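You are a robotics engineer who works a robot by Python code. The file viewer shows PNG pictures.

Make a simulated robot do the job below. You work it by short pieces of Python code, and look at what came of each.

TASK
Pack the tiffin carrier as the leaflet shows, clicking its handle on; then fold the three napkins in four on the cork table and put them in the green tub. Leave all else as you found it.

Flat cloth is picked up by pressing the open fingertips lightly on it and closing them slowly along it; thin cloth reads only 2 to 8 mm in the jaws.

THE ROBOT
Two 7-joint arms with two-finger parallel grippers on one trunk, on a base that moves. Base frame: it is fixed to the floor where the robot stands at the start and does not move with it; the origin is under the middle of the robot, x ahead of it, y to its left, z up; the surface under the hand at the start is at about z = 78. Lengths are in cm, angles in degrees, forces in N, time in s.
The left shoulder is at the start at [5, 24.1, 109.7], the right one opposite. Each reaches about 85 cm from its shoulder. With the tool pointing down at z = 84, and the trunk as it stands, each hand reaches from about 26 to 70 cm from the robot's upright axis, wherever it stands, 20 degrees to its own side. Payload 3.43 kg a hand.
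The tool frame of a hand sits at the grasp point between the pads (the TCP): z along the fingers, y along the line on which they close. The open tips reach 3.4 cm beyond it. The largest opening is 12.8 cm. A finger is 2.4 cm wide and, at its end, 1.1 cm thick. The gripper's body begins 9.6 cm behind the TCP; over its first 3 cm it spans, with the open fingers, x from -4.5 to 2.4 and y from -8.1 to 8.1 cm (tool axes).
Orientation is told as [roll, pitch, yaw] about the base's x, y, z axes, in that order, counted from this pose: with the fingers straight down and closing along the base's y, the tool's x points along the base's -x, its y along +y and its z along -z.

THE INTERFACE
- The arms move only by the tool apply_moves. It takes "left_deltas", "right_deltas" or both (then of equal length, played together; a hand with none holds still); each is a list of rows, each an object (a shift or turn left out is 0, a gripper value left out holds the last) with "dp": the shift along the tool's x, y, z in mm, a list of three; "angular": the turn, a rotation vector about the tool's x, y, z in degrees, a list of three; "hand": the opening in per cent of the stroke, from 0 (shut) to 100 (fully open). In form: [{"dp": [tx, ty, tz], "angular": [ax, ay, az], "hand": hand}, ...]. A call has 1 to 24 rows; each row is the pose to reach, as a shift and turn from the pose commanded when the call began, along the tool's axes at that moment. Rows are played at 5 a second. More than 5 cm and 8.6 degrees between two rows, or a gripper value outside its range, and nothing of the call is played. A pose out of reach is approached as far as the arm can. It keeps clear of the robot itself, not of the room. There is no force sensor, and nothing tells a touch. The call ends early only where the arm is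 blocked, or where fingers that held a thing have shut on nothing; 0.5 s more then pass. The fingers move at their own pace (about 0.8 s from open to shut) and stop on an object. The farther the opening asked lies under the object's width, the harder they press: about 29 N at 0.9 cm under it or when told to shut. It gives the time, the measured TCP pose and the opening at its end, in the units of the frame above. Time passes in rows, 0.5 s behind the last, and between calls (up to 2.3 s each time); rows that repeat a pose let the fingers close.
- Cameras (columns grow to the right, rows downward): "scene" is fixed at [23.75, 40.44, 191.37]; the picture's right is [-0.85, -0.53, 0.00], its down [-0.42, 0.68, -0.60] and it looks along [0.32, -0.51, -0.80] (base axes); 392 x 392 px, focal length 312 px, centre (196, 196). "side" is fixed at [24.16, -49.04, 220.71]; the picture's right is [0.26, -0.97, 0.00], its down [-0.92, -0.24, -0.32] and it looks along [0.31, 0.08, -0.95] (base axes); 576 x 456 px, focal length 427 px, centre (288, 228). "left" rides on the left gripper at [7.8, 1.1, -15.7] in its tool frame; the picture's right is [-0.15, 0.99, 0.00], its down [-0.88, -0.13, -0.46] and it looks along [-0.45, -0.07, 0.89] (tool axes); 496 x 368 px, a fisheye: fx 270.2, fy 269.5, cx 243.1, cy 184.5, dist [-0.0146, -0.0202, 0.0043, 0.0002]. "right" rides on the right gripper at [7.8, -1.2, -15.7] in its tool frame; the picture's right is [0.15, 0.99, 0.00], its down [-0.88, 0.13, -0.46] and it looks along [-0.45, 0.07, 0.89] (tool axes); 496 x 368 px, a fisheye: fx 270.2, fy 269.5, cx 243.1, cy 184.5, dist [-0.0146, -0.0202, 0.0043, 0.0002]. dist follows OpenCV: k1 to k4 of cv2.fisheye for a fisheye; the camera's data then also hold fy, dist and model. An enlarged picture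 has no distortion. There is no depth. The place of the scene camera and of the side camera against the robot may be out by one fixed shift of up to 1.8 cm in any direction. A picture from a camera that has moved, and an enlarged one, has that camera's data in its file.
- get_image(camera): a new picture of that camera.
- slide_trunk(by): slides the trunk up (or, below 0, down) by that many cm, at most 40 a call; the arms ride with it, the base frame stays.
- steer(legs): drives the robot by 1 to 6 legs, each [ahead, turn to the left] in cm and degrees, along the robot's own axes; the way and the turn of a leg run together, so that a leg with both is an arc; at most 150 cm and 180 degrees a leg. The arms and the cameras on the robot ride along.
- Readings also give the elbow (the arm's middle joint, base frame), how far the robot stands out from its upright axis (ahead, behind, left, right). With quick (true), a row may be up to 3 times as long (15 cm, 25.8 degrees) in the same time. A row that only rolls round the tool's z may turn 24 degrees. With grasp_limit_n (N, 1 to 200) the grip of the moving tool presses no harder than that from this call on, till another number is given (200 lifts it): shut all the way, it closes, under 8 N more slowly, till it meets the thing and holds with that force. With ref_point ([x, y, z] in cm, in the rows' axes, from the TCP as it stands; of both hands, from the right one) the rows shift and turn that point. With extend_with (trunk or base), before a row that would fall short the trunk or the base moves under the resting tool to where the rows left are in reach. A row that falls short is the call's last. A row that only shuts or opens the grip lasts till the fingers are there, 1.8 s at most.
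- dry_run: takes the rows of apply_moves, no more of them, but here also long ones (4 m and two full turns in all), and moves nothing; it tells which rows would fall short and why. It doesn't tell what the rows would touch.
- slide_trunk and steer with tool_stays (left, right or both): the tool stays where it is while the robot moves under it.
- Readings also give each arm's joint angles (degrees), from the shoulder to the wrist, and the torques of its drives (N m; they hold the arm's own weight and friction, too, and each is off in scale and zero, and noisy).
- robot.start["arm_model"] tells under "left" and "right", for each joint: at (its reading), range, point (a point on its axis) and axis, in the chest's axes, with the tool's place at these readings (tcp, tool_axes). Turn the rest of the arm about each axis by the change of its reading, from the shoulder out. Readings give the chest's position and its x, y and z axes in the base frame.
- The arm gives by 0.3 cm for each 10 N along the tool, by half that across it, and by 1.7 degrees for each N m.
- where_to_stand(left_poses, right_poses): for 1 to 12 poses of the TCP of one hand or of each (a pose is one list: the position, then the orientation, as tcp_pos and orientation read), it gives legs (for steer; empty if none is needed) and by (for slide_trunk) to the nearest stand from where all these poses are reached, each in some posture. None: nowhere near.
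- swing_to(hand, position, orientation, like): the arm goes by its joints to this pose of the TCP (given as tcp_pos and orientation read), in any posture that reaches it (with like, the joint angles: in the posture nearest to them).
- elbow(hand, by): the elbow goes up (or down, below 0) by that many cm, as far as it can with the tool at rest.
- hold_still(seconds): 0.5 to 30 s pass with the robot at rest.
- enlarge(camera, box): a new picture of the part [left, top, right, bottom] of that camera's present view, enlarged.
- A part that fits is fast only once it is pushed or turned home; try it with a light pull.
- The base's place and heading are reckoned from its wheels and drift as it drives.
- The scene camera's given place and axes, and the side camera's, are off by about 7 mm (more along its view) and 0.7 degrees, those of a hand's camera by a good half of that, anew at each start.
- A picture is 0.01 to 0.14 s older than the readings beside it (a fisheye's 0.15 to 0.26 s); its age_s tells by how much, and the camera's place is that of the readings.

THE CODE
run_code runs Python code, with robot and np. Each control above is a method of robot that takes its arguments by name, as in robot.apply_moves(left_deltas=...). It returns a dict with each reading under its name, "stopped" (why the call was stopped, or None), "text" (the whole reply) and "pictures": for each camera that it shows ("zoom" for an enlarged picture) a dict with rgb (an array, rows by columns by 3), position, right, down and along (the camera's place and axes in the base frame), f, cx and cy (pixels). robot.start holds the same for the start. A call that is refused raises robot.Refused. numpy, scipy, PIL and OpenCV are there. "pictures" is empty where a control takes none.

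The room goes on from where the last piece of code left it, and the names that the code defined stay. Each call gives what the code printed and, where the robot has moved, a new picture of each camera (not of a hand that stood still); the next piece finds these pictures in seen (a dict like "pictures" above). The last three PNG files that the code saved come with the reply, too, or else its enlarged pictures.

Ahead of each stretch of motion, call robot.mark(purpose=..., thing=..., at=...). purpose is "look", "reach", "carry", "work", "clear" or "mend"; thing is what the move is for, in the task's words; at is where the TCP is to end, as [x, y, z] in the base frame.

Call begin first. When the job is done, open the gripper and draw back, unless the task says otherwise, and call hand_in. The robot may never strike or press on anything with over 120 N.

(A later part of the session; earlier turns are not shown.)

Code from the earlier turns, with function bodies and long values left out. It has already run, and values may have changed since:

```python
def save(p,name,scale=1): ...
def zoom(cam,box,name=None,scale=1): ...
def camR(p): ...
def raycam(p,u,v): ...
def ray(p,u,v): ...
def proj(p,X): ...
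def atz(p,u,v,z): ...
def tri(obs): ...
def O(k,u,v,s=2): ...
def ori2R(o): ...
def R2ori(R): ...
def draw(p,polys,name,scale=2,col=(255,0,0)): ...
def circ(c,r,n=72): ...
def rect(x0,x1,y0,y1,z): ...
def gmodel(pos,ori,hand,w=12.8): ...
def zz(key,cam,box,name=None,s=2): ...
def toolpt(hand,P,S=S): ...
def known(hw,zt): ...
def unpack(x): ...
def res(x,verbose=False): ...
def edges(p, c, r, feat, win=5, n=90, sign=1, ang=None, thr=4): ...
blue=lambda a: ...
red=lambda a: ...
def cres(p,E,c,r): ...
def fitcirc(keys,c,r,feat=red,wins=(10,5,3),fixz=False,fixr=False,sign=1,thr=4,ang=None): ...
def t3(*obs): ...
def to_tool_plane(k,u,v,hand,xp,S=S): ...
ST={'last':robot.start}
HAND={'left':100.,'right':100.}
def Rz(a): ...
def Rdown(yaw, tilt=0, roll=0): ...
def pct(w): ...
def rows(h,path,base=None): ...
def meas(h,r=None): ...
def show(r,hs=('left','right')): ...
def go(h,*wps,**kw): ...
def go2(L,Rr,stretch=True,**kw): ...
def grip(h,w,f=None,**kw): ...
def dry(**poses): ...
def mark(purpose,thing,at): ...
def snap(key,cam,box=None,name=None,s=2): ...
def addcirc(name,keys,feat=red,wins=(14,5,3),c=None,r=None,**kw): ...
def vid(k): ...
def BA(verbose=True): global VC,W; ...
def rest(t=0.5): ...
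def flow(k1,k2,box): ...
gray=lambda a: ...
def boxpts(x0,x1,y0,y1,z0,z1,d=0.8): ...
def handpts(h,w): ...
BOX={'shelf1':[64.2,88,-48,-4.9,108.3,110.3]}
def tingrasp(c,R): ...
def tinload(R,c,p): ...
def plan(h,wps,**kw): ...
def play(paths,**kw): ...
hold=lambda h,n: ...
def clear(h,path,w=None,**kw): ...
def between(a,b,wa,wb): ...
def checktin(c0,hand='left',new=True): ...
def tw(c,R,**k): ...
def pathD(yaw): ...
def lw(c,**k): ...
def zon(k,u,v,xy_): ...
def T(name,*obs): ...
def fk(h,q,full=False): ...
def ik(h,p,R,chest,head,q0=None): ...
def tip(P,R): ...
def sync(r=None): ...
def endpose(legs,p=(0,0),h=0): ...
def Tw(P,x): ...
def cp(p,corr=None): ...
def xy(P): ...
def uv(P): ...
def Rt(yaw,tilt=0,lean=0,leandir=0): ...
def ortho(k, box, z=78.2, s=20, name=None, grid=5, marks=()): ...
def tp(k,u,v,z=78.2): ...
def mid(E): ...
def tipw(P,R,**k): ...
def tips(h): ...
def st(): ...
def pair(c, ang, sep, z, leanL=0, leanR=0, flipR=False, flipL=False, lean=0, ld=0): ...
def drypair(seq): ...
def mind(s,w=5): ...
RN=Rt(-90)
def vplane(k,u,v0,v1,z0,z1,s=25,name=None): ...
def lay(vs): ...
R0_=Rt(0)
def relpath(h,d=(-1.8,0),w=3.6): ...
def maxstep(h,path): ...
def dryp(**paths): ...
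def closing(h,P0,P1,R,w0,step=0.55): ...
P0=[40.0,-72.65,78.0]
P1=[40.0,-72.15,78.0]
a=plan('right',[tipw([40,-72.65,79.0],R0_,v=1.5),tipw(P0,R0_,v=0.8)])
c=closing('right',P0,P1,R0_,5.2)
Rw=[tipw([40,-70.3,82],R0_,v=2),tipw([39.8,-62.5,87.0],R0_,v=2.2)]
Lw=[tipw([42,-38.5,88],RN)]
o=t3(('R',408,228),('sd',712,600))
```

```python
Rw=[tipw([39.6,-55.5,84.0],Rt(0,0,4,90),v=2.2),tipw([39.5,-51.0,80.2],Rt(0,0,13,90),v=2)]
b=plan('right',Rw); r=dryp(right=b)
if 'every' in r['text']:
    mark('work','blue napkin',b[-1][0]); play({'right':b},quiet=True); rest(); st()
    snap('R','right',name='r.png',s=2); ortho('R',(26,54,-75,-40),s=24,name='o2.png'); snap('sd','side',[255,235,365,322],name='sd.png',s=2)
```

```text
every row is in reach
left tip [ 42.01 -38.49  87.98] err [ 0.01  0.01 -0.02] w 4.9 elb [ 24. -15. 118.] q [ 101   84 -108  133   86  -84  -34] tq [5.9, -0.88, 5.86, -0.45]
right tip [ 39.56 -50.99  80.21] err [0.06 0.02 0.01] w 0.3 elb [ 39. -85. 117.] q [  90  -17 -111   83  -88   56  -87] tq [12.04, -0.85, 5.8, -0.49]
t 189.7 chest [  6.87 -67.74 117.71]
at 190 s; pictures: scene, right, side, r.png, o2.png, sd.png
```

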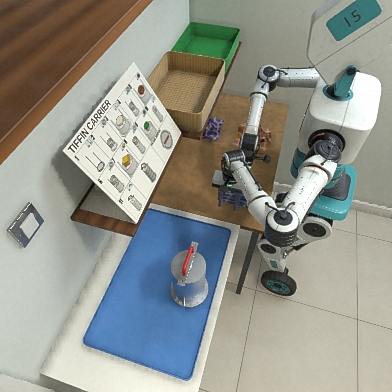

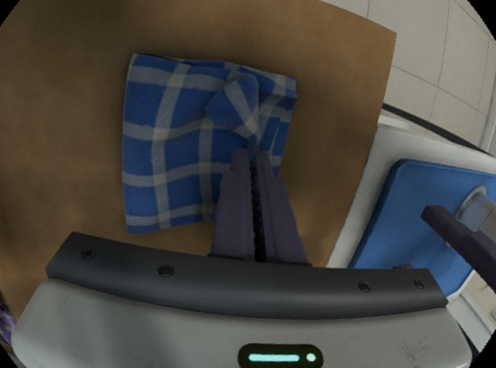

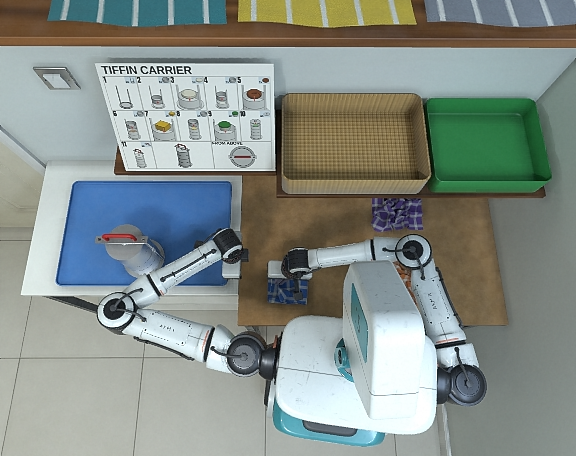

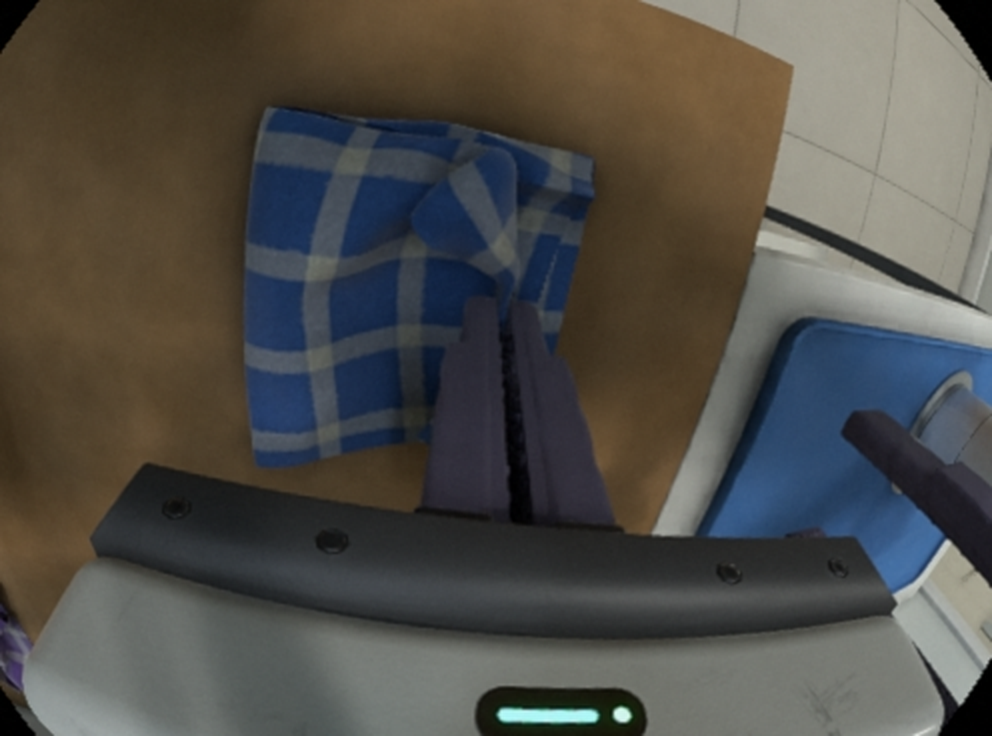

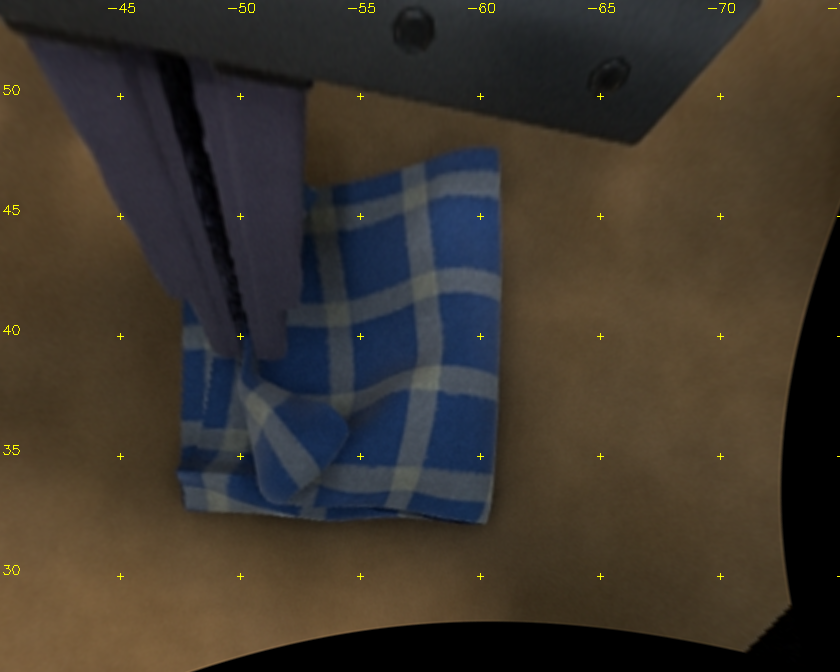

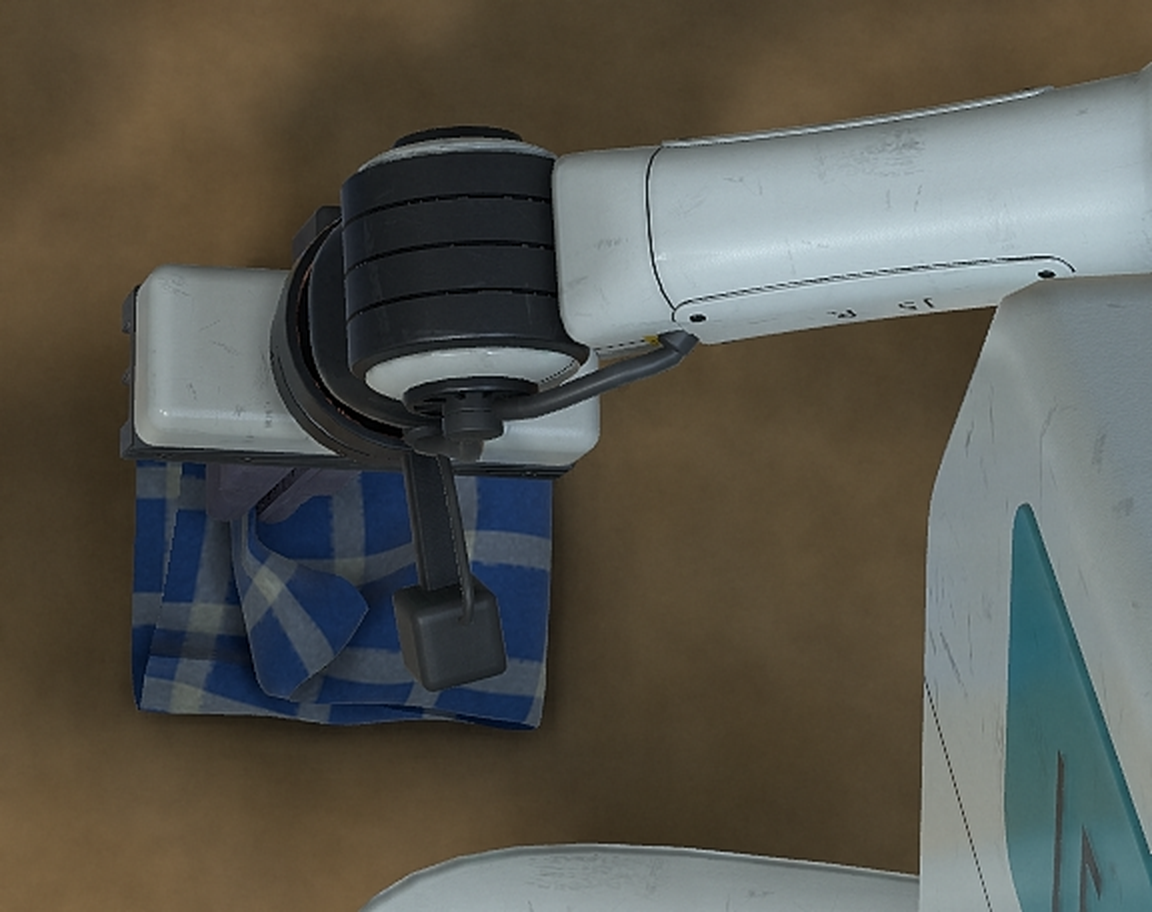

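```python
b=[]
for f in(0.3,0.7,1.0):
    R=Rt(0,0,13+4*f,90); b.append((tipw([39.5,-51.0+2.0*f,80.2+0.7*f],R)['p'],R,pct(4.5)))
r=dryp(right=b)
if 'every' in r['text']:
    mark('clear','blue napkin',b[-1][0]); play({'right':b},quiet=True,grasp_limit_n=30); rest(); st()
    snap('R','right',name='r.png',s=2); ortho('R',(26,54,-75,-40),s=24,name='o2.png'); snap('sd','side',[255,235,365,322],name='sd.png',s=2)
```

```text
every row is in reach
left tip [ 42.02 -38.49  87.98] err [ 0.02  0.01 -0.02] w 4.9 elb [ 24. -15. 118.] q [ 101   84 -108  133   86  -84  -34] tq [5.69, -0.68, 6.06, -0.35]
right tip [ 39.52 -49.    80.92] err [ 0.03 -0.01  0.02] w 4.52 elb [ 39. -85. 117.] q [  90  -17 -110   83  -89   53  -87] tq [11.54, -0.03, 6.08, -0.77]
t 191.3 chest [  6.87 -67.74 117.81]
at 191 s; pictures: scene, right, side, r.png, o2.png, sd.png
```

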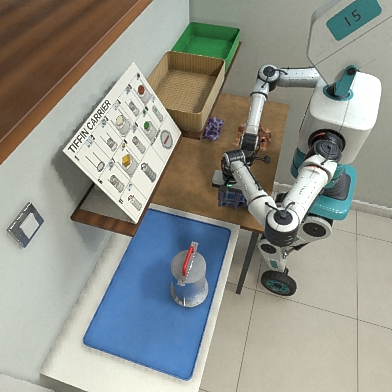

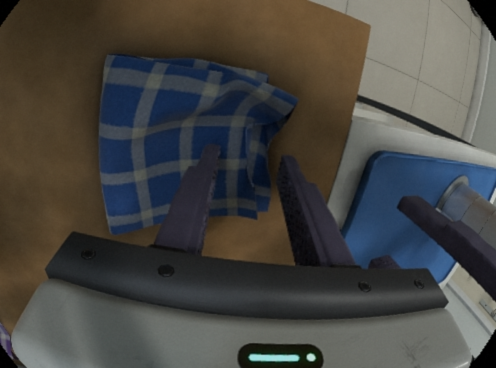

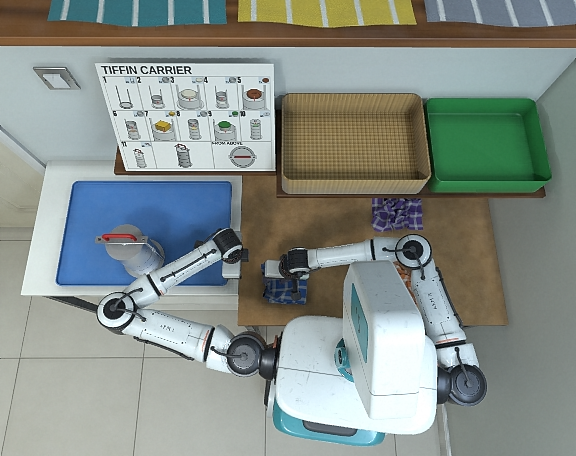

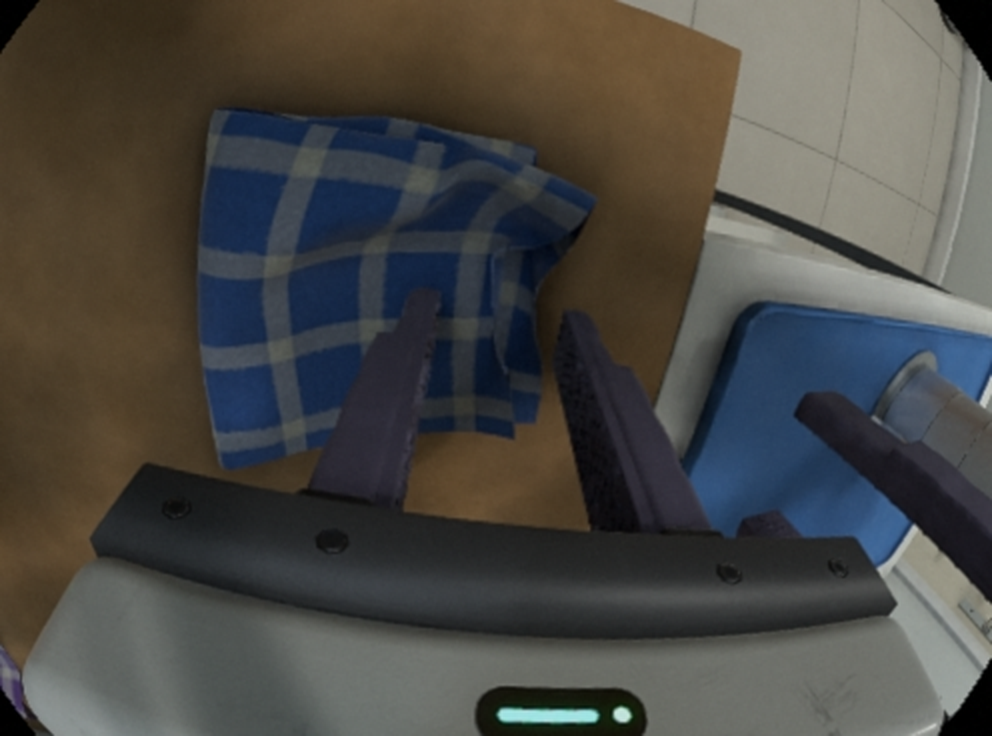

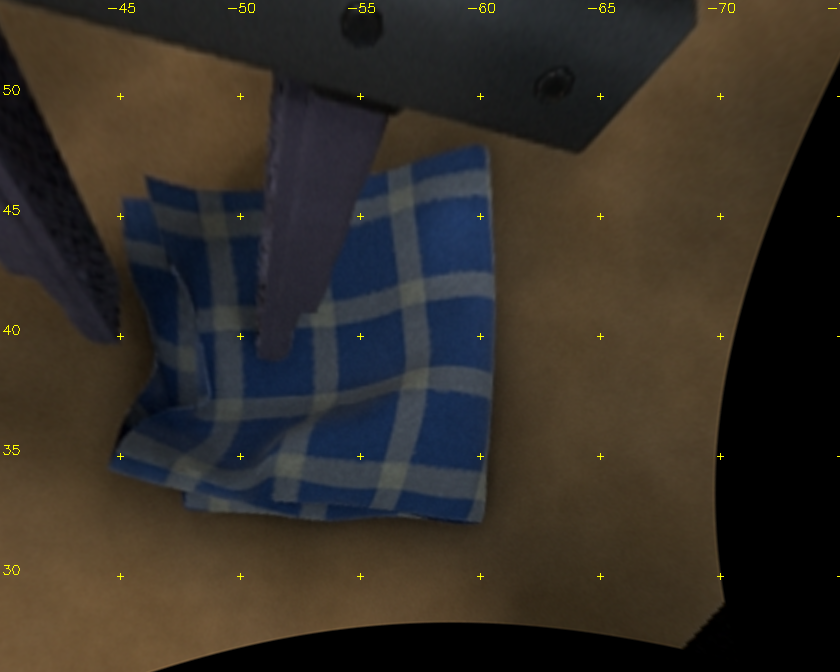

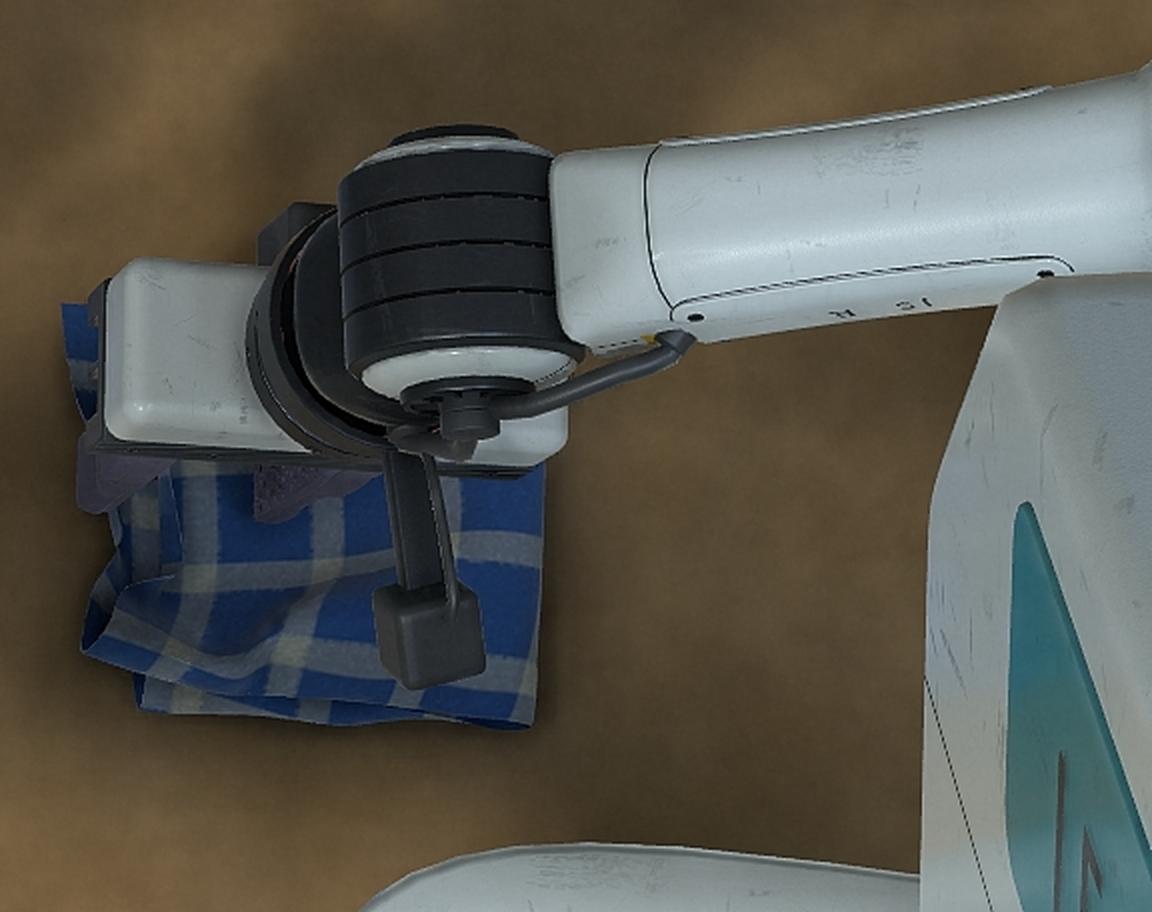

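```python
w=[tipw([39.6,-50.5,83.0],Rt(0,0,14,90),v=2.5),tipw([39.8,-57.5,83],Rt(0,0,2,90)),tipw([39.8,-58.7,81.5],R0_,w=5)]
b=plan('right',w); r=dryp(right=b)
if 'every' in r['text']:
    mark('reach','blue napkin',b[-1][0]); play({'right':b},quiet=True); rest(); st()
    snap('R','right',name='r.png',s=2); ortho('R',(26,54,-75,-40),s=24,name='o2.png'); snap('sd','side',[255,235,365,322],name='sd.png',s=2)
```

```text
every row is in reach
left tip [ 42.02 -38.49  87.98] err [ 0.02  0.01 -0.02] w 4.9 elb [ 24. -15. 118.] q [ 101   84 -108  133   86  -84  -34] tq [5.89, -1.16, 6.14, -0.53]
right tip [ 39.85 -58.72  81.48] err [ 0.06 -0.   -0.02] w 5.02 elb [ 39. -86. 120.] q [  96  -15 -112   88  -83   67  -88] tq [12.02, -0.23, 5.79, -1.0]
t 193.2 chest [  6.86 -67.75 117.81]
at 193 s; pictures: scene, right, side, r.png, o2.png, sd.png
```

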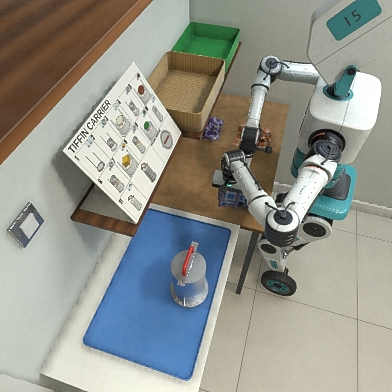

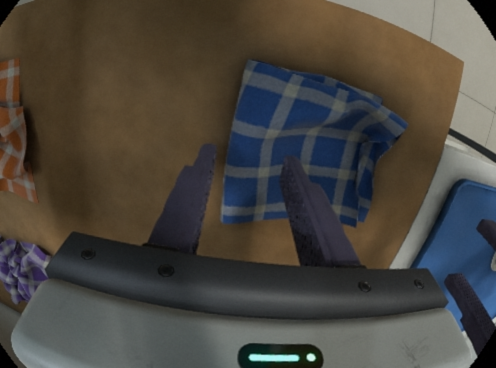

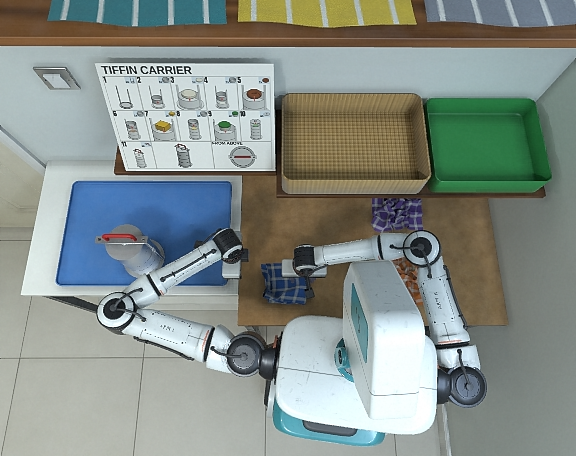

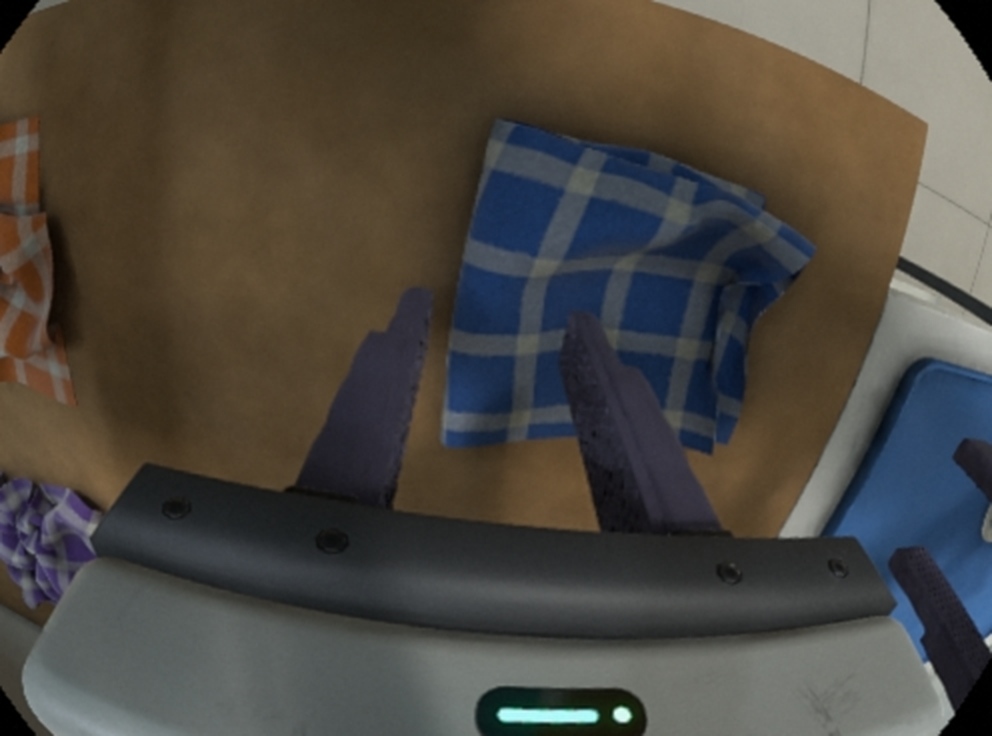

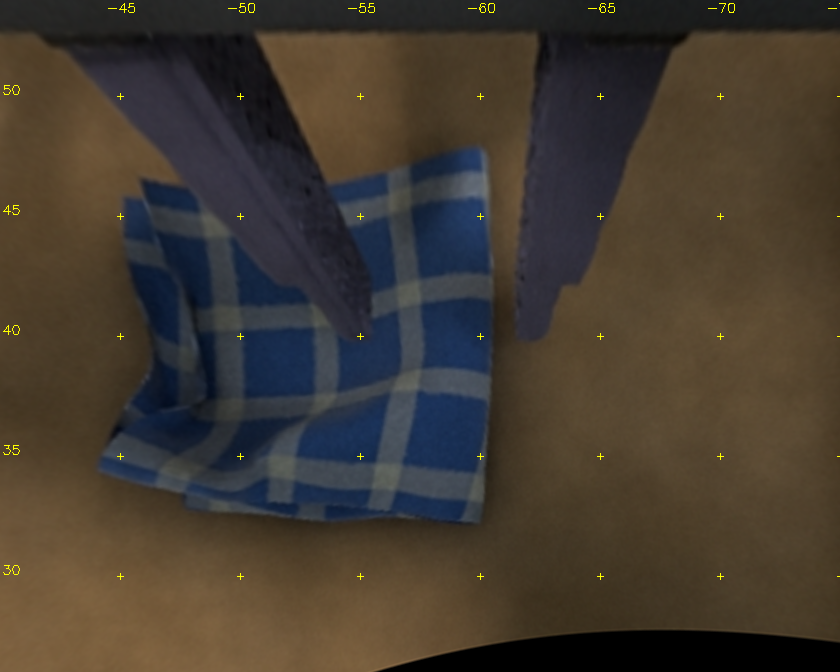

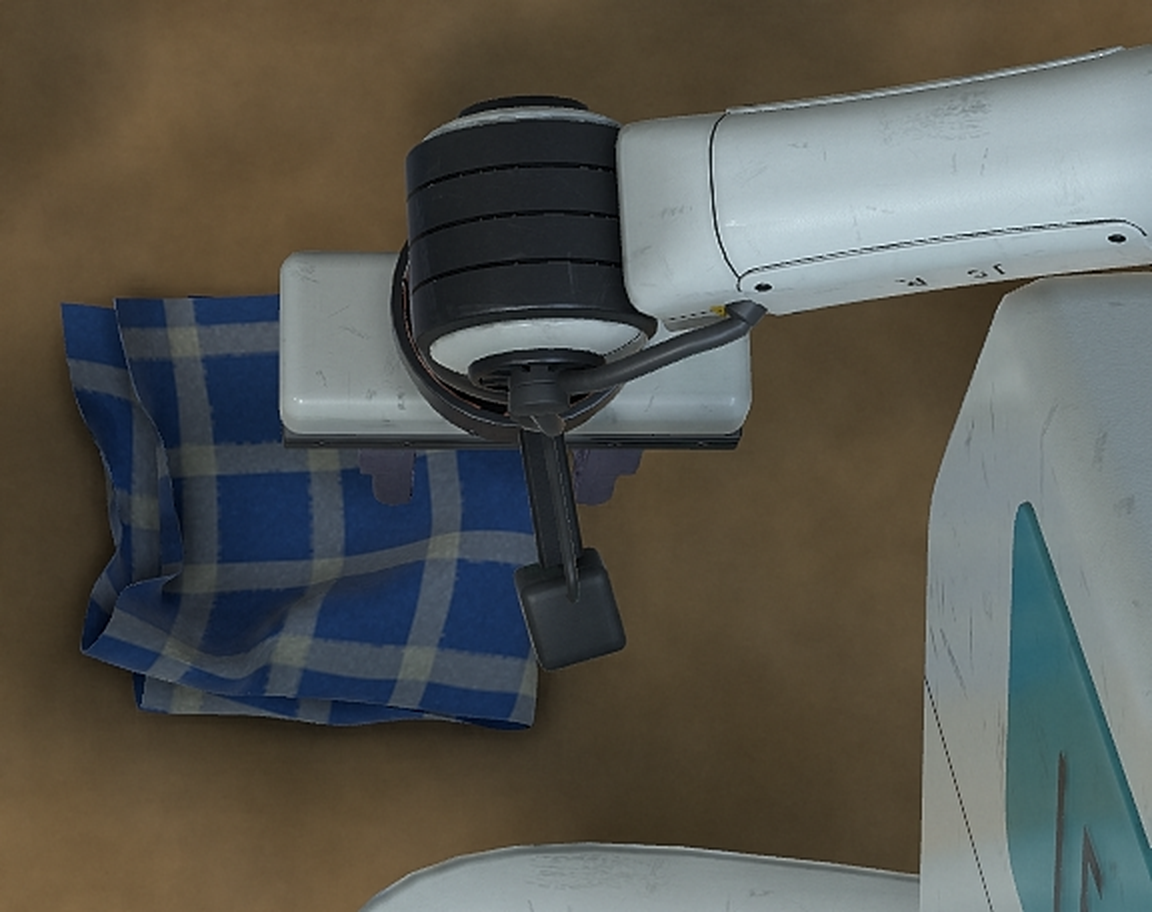

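```python
P0=[39.9,-58.6,78.05];P1=[39.9,-58.5,78.05]
a=plan('right',[tipw([39.9,-58.6,79.2],R0_,v=1.5),tipw(P0,R0_,v=0.8)])
c=closing('right',P0,P1,R0_,5.0)
mark('reach','blue napkin',c[-1][0])
play({'right':a+[a[-1]]+c},quiet=True,grasp_limit_n=15); rest(); st()
snap('R','right',name='r.png',s=2); ortho('R',(26,54,-75,-40),s=24,name='o2.png'); snap('sd','side',[255,235,365,322],name='sd.png',s=2);
```

```text
left tip [ 42.01 -38.49  87.99] err [-0.    0.01 -0.01] w 4.9 elb [ 24. -15. 118.] q [ 101   84 -108  133   86  -84  -34] tq [5.8, -0.95, 5.87, -0.7]
right tip [ 39.92 -58.33  78.26] err [-0.03  0.16  0.21] w 0.3 elb [ 39. -86. 118.] q [  92  -17 -115   85  -85   64  -88] tq [10.52, 0.4, 3.99, -0.73]
t 198.8 chest [  6.85 -67.73 117.81]
at 199 s; pictures: scene, right, side, r.png, o2.png, sd.png
```

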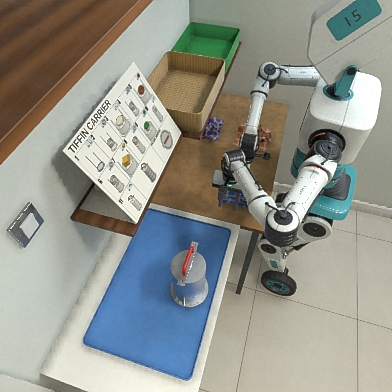

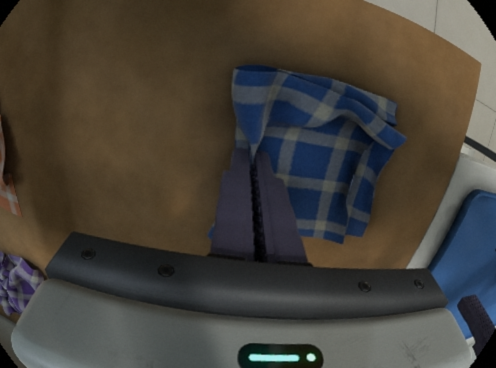

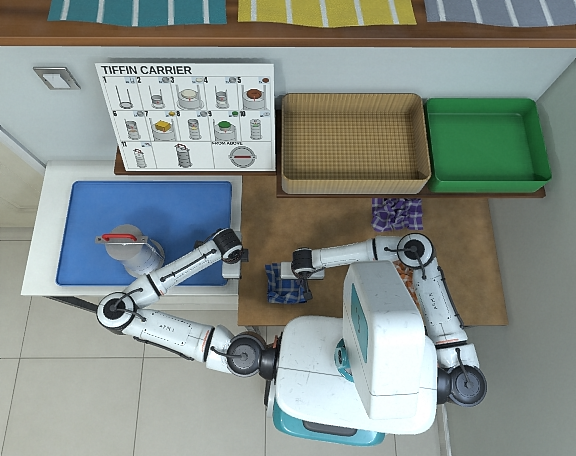

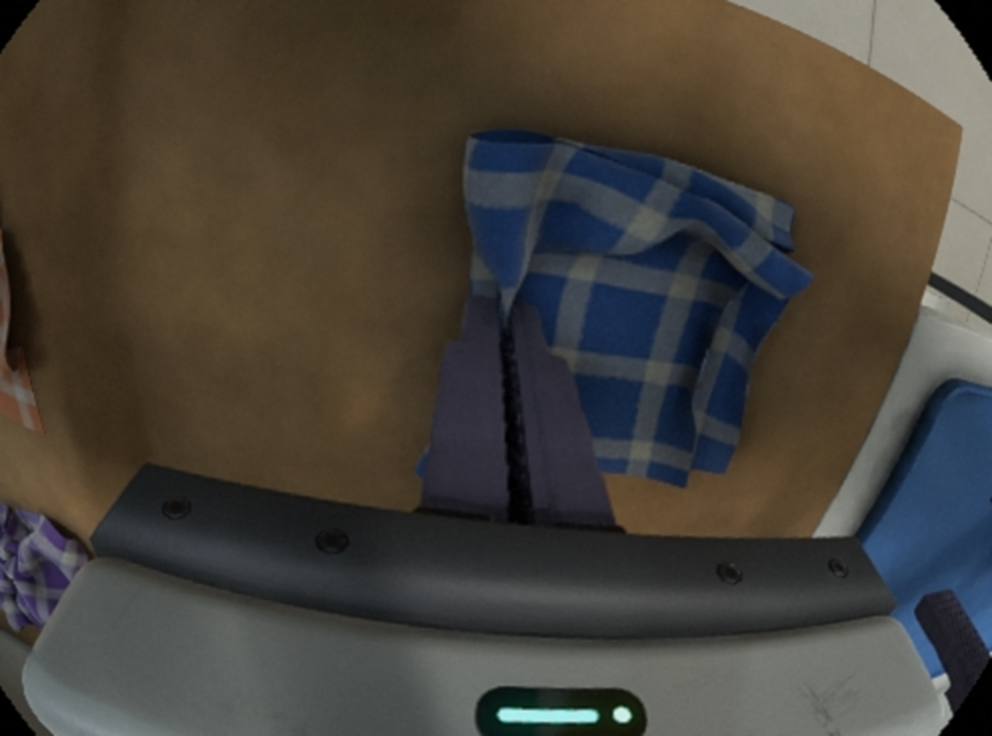

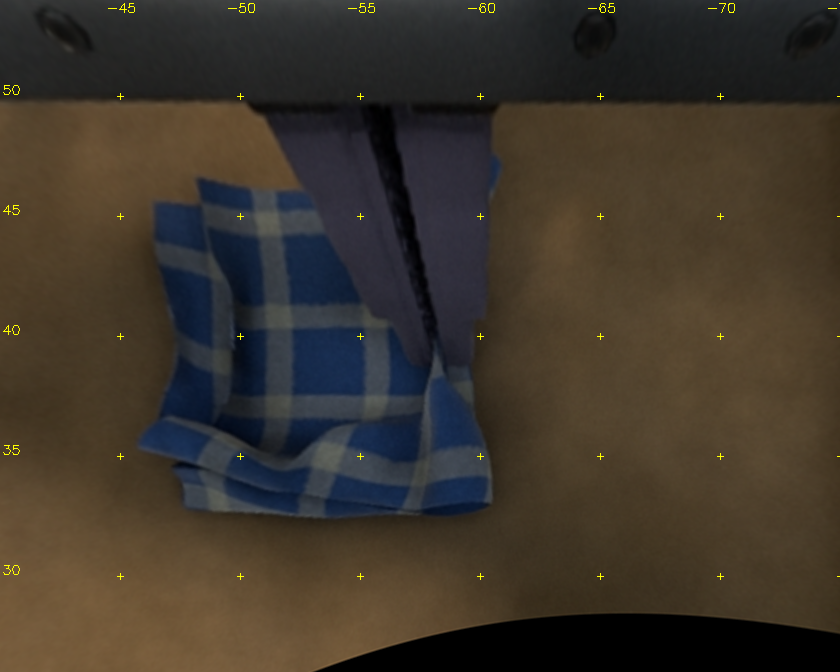

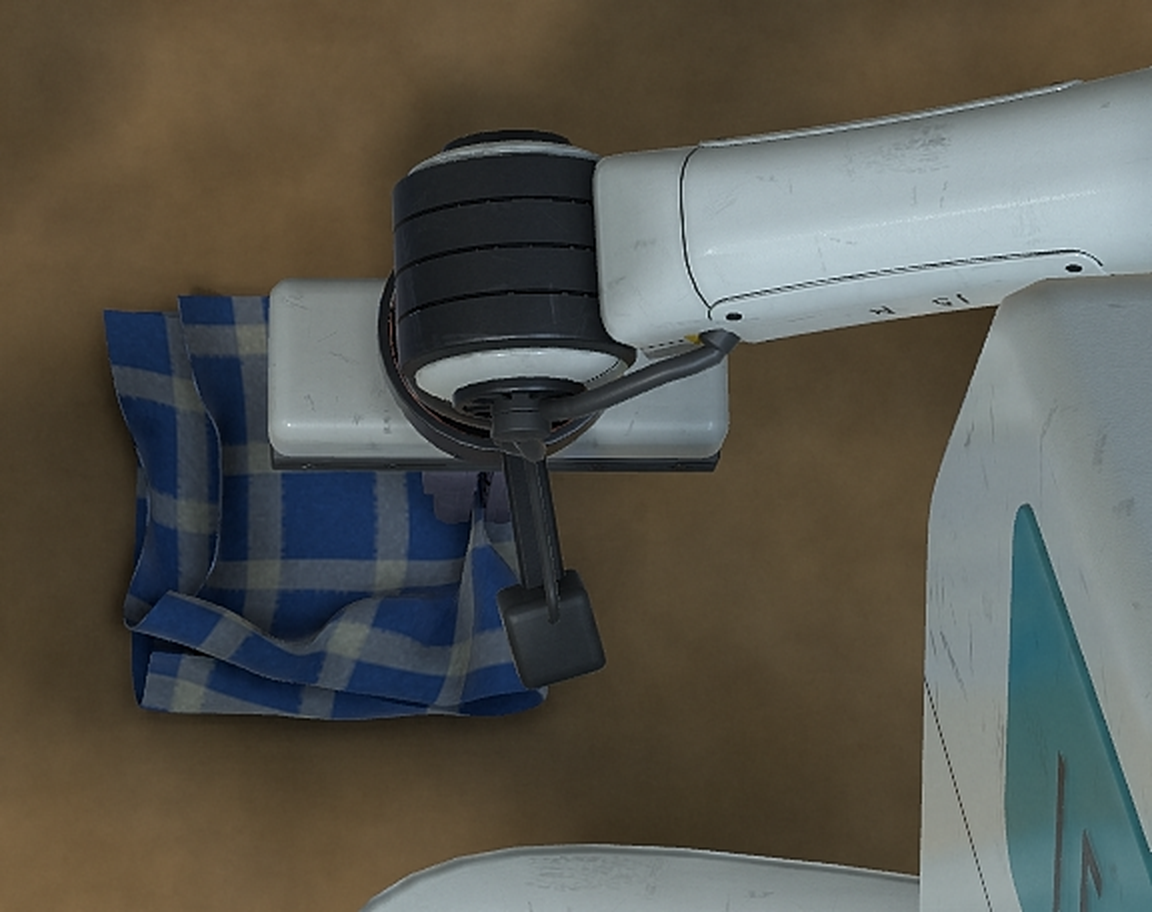

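```python
w=[tipw([39.9,-57.5,83],R0_,v=2),tipw([40.2,-58.5,89],R0_,v=2.5),tipw([41,-62,95],Rt(-10),v=2.5)]
b=plan('right',w); r=dryp(right=b)
if 'every' in r['text']:
    mark('carry','blue napkin',tipw([75,-113,112.5],Rt(-100,0,30,-10))['p']); play({'right':b},quiet=True); rest(); st()
    snap('R','right',name='r.png',s=2); snap('sc','scene',[205,135,285,215],name='sc.png',s=2); snap('sd','side',[255,225,365,312],name='sd.png',s=2)
```

```text
every row is in reach
left tip [ 42.02 -38.49  87.98] err [ 0.02  0.01 -0.02] w 4.9 elb [ 24. -15. 118.] q [ 101   84 -108  133   86  -84  -34] tq [6.06, -1.44, 6.03, -0.37]
right tip [ 41.02 -61.96  94.97] err [-0.    0.03 -0.03] w 0.3 elb [ 38. -91. 128.] q [109  -5 -99  94 -72  78 -82] tq [11.68, 1.37, 5.83, -2.04]
t 201.8 chest [  6.87 -67.74 117.75]
at 203 s; pictures: scene, right, side, r.png, sc.png, sd.png
```

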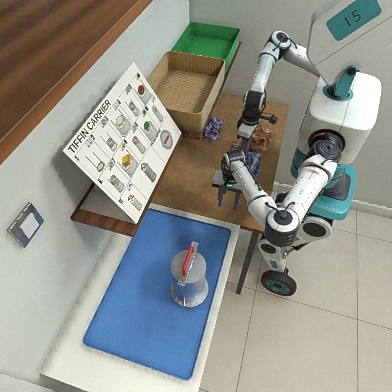

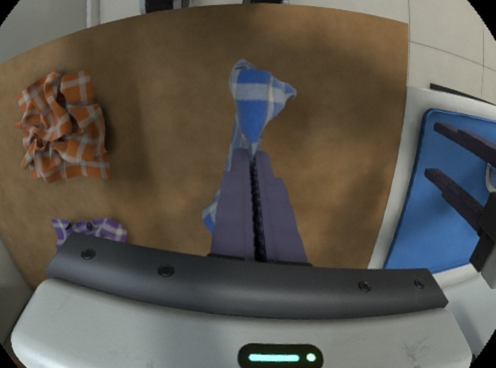

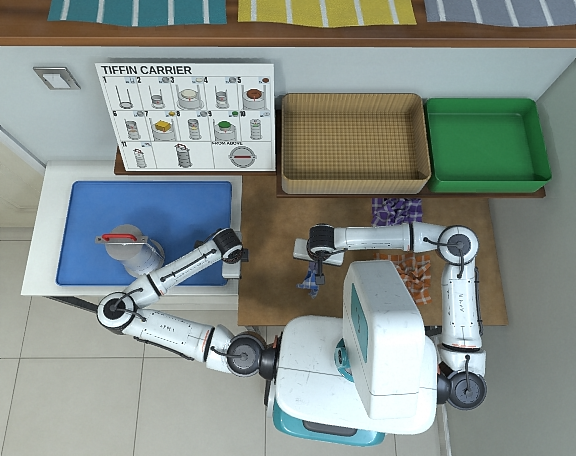

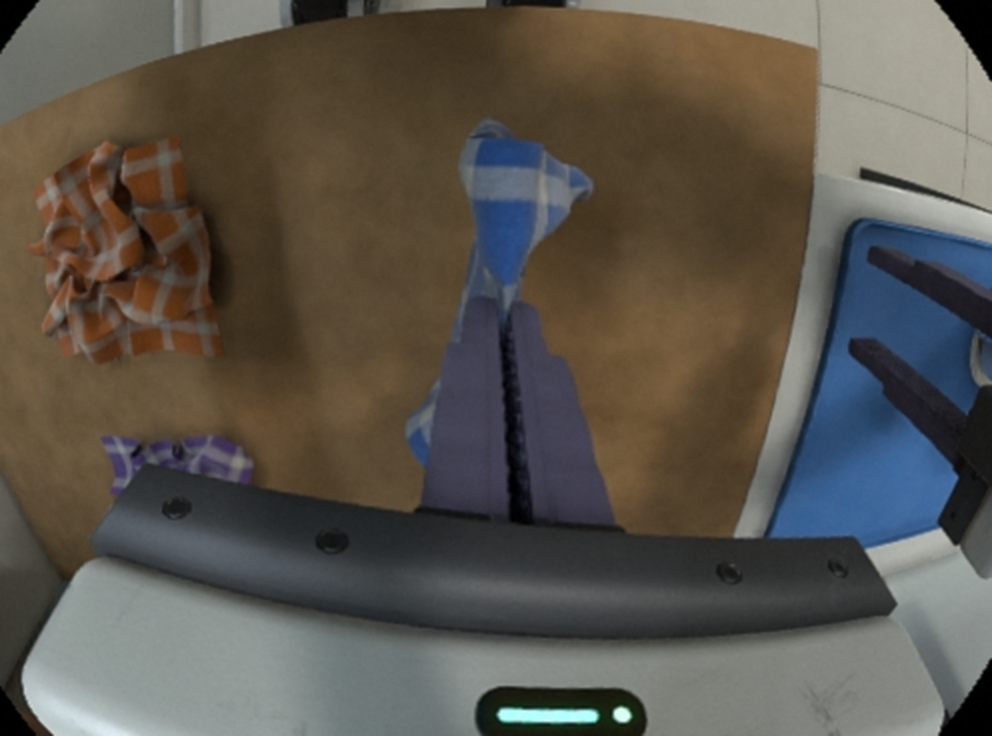

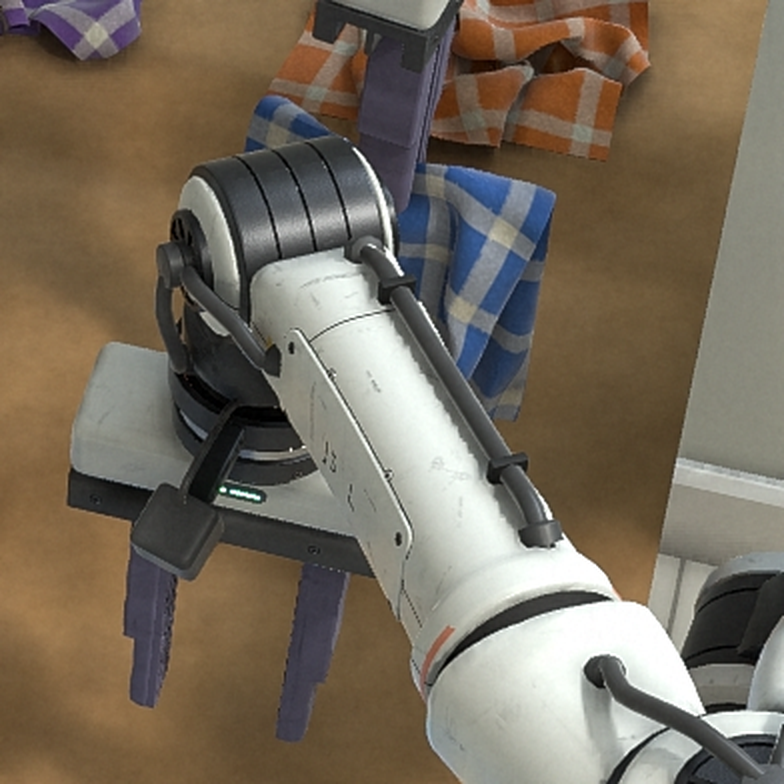

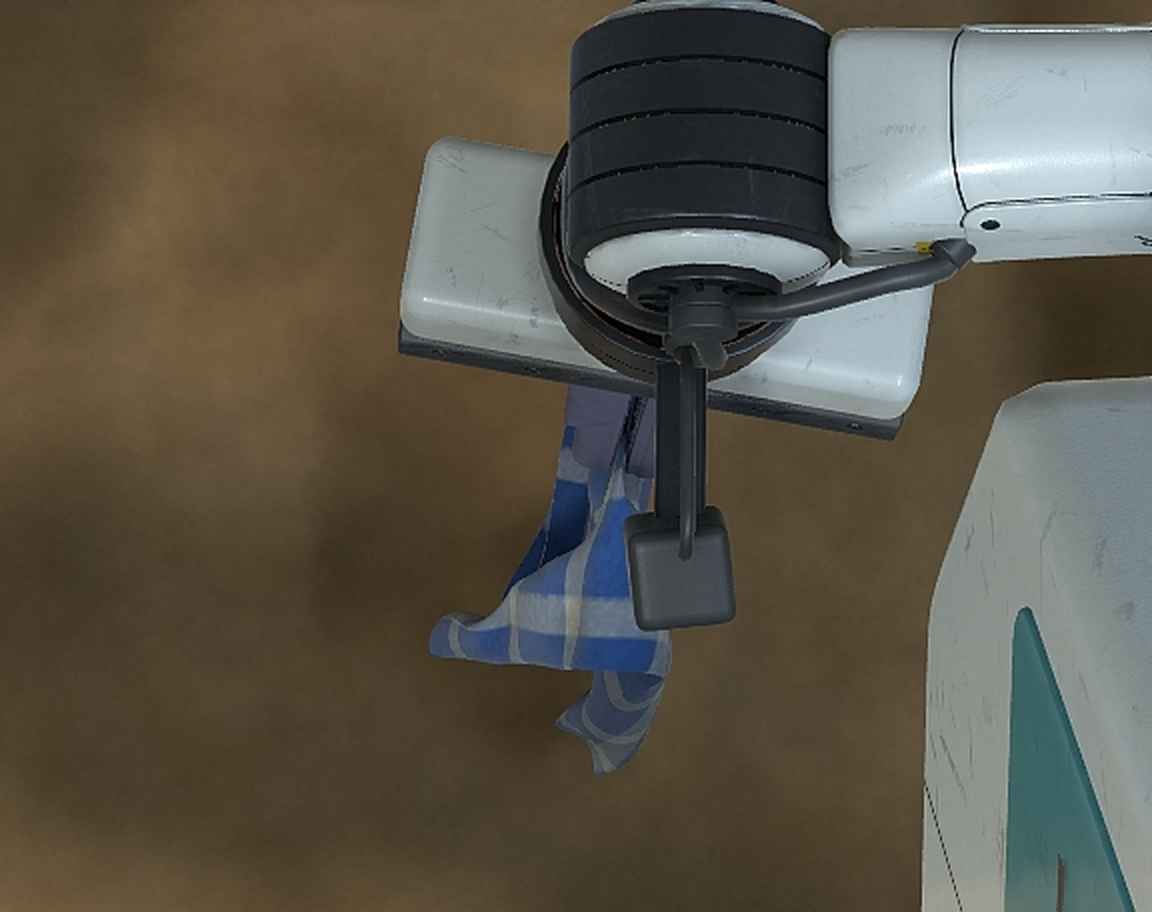

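```python
def shoulder(h):
    r=ST['last']; A=np.array(r['chest axes']); return uv(np.array(r['chest position'])+A.T@np.array([5,24.1 if h=='left' else -24.1,0]))
print(shoulder('left'),shoulder('right'))
def elbworst(path,dz=0):
    S=shoulder('right')+[0,0,dz]; o=[]
    for p,R,_ in path:
        Wr=uv(p-23.6*R[:,2]); d=np.linalg.norm(Wr-S); n=(Wr-S)/d; rad=np.sqrt(max(0,30.7**2-(d/2)**2)); c=(S+Wr)/2
        o.append((round(d),round(c[1]-rad*np.sqrt(1-n[1]**2))))
    print('reach/elbow worst v',o)
def hangclear(path,L=14,hw=8.5):
    # hanging napkin as a vertical slab
    best={}
    for i,(p,R,_) in enumerate(path):
        T=p+3.4*R[:,2]; x=R[:,0].copy(); x[2]=0; x/=np.linalg.norm(x); y=np.cross([0,0,1],x)
        Q=uv(np.array([T+a*x+b*y-[0,0,c] for a in np.linspace(-hw,hw,7) for b in(-2,0,2) for c in np.linspace(0,L,8)]))
        for k,b in BOX.items():
            d=np.linalg.norm(np.maximum(0,np.maximum(np.array(b[::2])-Q,Q-np.array(b[1::2]))),axis=1).min()
            if d<best.get(k,(1e9,))[0]: best[k]=(round(float(d),1),i)
    print('cloth',{k:v for k,v in best.items() if v[0]<10})
RT=Rt(-100,0,40,-10)
w1=[tipw([44,-72,112],Rt(-45,0,15,0)),tipw([49,-88,128],Rt(-85,0,35,-10)),tipw([55,-104,135],RT),tipw([64,-112.5,134],RT,v=3.5)]
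b=plan('right',w1); maxstep('right',b); clear('right',b); hangclear(b); elbworst(b); dryp(right=b)
RT2=Rt(-100,0,30,-10)
w2=[tipw([63.5,-112.5,125],RT,v=2.5),tipw([70,-113.3,118.5],Rt(-100,0,35,-10),v=2.2),tipw([77,-114.3,112.3],RT2,v=2.2)]
b2=plan('right',w2,start=b[-1]); clear('right',b2); elbworst(b2); dryp(right=b+b2);
```

```text
[ 14.99 -44.5  117.75] [  8.66 -92.29 117.75]
right max step cm/deg/offaxis [4.3 7.7 3.6]
right 20 {'shelf2': (11.6, 0), 'basket': (9.6, 8), 'wallR': (10.7, 19)}
cloth {'shelf2': (5.5, 7), 'basket': (1.5, 13), 'wallR': (5.1, 19), 'tubF': (2.4, 13), 'tubL': (2.5, 13), 'tubR': (2.8, 19)}
reach/elbow worst v [(44, -94), (42, -96), (41, -98), (40, -100), (40, -102), (40, -104), (40, -106), (40, -108), (40, -109), (41, -110), (41, -111), (43, -113), (44, -114), (46, -115), (48, -115), (50, -115), (52, -115), (54, -114), (55, -113), (56, -113)]
every row is in reach
Traceback (most recent call last):
  File "code113", line 25, in <module>
    b2=plan('right',w2,start=b[-1]); clear('right',b2); elbworst(b2); dryp(right=b+b2);
  File "code38", line 4, in plan
    out=_plan(h,wps,**kw)
  File "code22", line 17, in plan
    out.append((np.array([np.interp(ts,T,P[:,i]).mean() for i in range(3)]),sl(ts).mean().as_matrix(),float(np.interp(t,T,G))))
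                                                                                                            ~~~~~~~~~^^^^^^^
TypeError: Cannot cast array data from dtype('O') to dtype('float64') according to the rule 'safe'
at 203 s; pictures: scene, side
```

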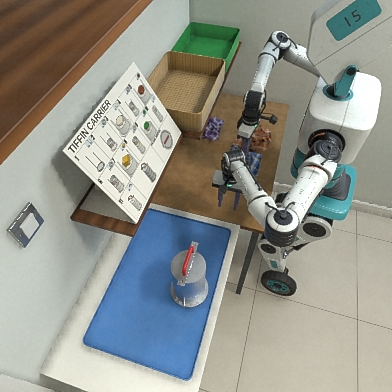

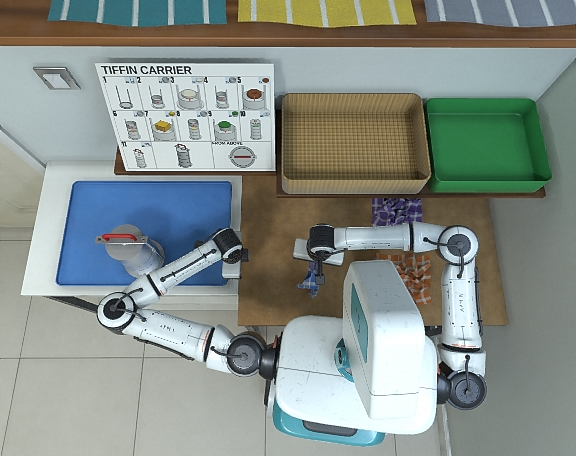

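```python
def S_(x,h): return (x[0],x[1],HAND[h] if x[2] is None else x[2])
RT=Rt(-90,0,48,0)
w1=[tipw([43,-72,112],Rt(-42,0,17,0)),tipw([46,-87,129],Rt(-78,0,38,0)),tipw([52,-102,136],RT),tipw([64.5,-112.3,135],RT,v=3.5)]
b=plan('right',w1); maxstep('right',b); clear('right',b); hangclear(b); elbworst(b); dryp(right=b)
RT2=Rt(-90,0,36,0)
w2=[tipw([63.5,-112.5,124.5],Rt(-90,0,42,0),v=2.5),tipw([70,-112.8,118.3],Rt(-90,0,38,0),v=2.2),tipw([77,-113,112.3],RT2,v=2.2)]
b2=plan('right',w2,start=S_(b[-1],'right')); clear('right',b2); elbworst(b2); dryp(right=b+b2);
```

```text
right max step cm/deg/offaxis [4.4 7.9 4. ]
right 20 {'shelf2': (11.8, 0), 'basket': (11.8, 7), 'wallR': (8.2, 19)}
cloth {'shelf2': (6.6, 4), 'basket': (4.5, 13), 'wallR': (5.5, 19), 'tubF': (3.6, 17), 'tubL': (5.1, 14), 'tubR': (3.9, 19)}
reach/elbow worst v [(43, -94), (42, -96), (40, -99), (39, -101), (39, -103), (38, -105), (38, -108), (37, -110), (38, -111), (39, -113), (39, -114), (41, -116), (42, -117), (44, -118), (45, -118), (47, -118), (50, -117), (52, -117), (54, -116), (54, -116)]
every row is in reach
right 14 {'shelf2': (1.7, 13), 'wallR': (7.5, 12), 'back': (7.1, 13), 'tubF': (4.2, 10), 'tubB': (5.6, 13), 'tubR': (7.5, 13)}
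reach/elbow worst v [(54, -116), (52, -117), (51, -118), (50, -118), (50, -119), (51, -118), (52, -118), (53, -117), (54, -116), (55, -115), (56, -114), (57, -113), (58, -111), (59, -111)]
every row is in reach
at 203 s; pictures: scene, side
```

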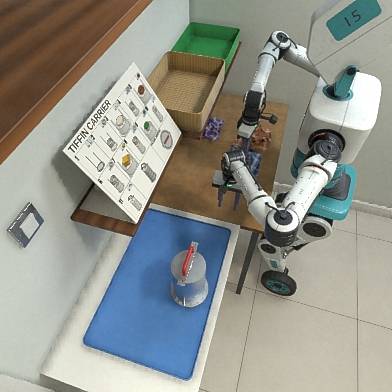

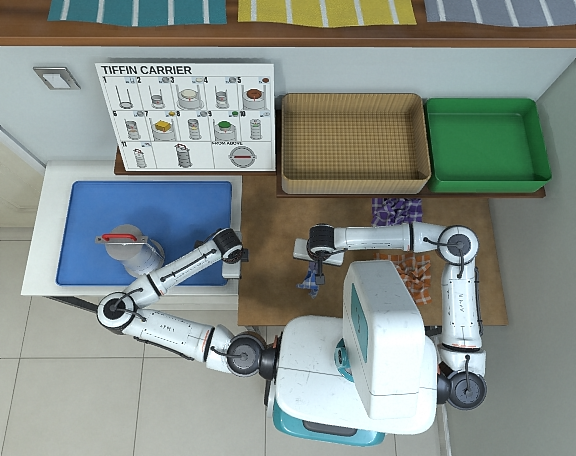

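```python
RT=Rt(-96,0,46,-8)
w1=[tipw([43,-72,112],Rt(-44,0,17,-4)),tipw([46,-86,129],Rt(-82,0,37,-8)),tipw([53,-101,136],RT),tipw([64.5,-111.3,134.5],RT,v=3.5)]
b=plan('right',w1,ease=(2,4)); maxstep('right',b); hangclear(b); elbworst(b); r=dryp(right=b)
if 'every' in r['text']:
    play({'right':b},quiet=True); rest(); st()
    snap('R','right',name='r.png',s=2); snap('sc','scene',[170,0,280,110],name='sc.png',s=2); snap('sd','side',[416,60,576,210],name='sd.png',s=2)
```

```text
right max step cm/deg/offaxis [4.4 7.7 3.7]
cloth {'shelf2': (6.7, 4), 'basket': (3.0, 14), 'wallR': (6.3, 21), 'tubF': (3.2, 18), 'tubL': (4.3, 15), 'tubR': (4.0, 21)}
reach/elbow worst v [(44, -93), (43, -95), (41, -97), (40, -99), (39, -101), (39, -102), (38, -104), (38, -106), (38, -108), (39, -109), (40, -111), (40, -112), (41, -114), (43, -115), (44, -116), (46, -116), (48, -116), (49, -116), (51, -116), (52, -115), (53, -115), (54, -115)]
every row is in reach
left tip [ 42.02 -38.49  87.98] err [ 0.02  0.01 -0.02] w 4.9 elb [ 24. -15. 118.] q [ 101   84 -107  133   86  -84  -34] tq [5.74, -0.94, 5.83, -0.61]
right tip [  64.5  -111.33  134.45] err [ 0.01 -0.04 -0.04] w 0.3 elb [  22. -114.  135.] q [138  44 -99  65 -86  84 -71] tq [12.73, -4.36, 5.25, -2.06]
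t 208.0 chest [  6.86 -67.75 117.67]
at 208 s; pictures: scene, right, side, r.png, sc.png, sd.png
```

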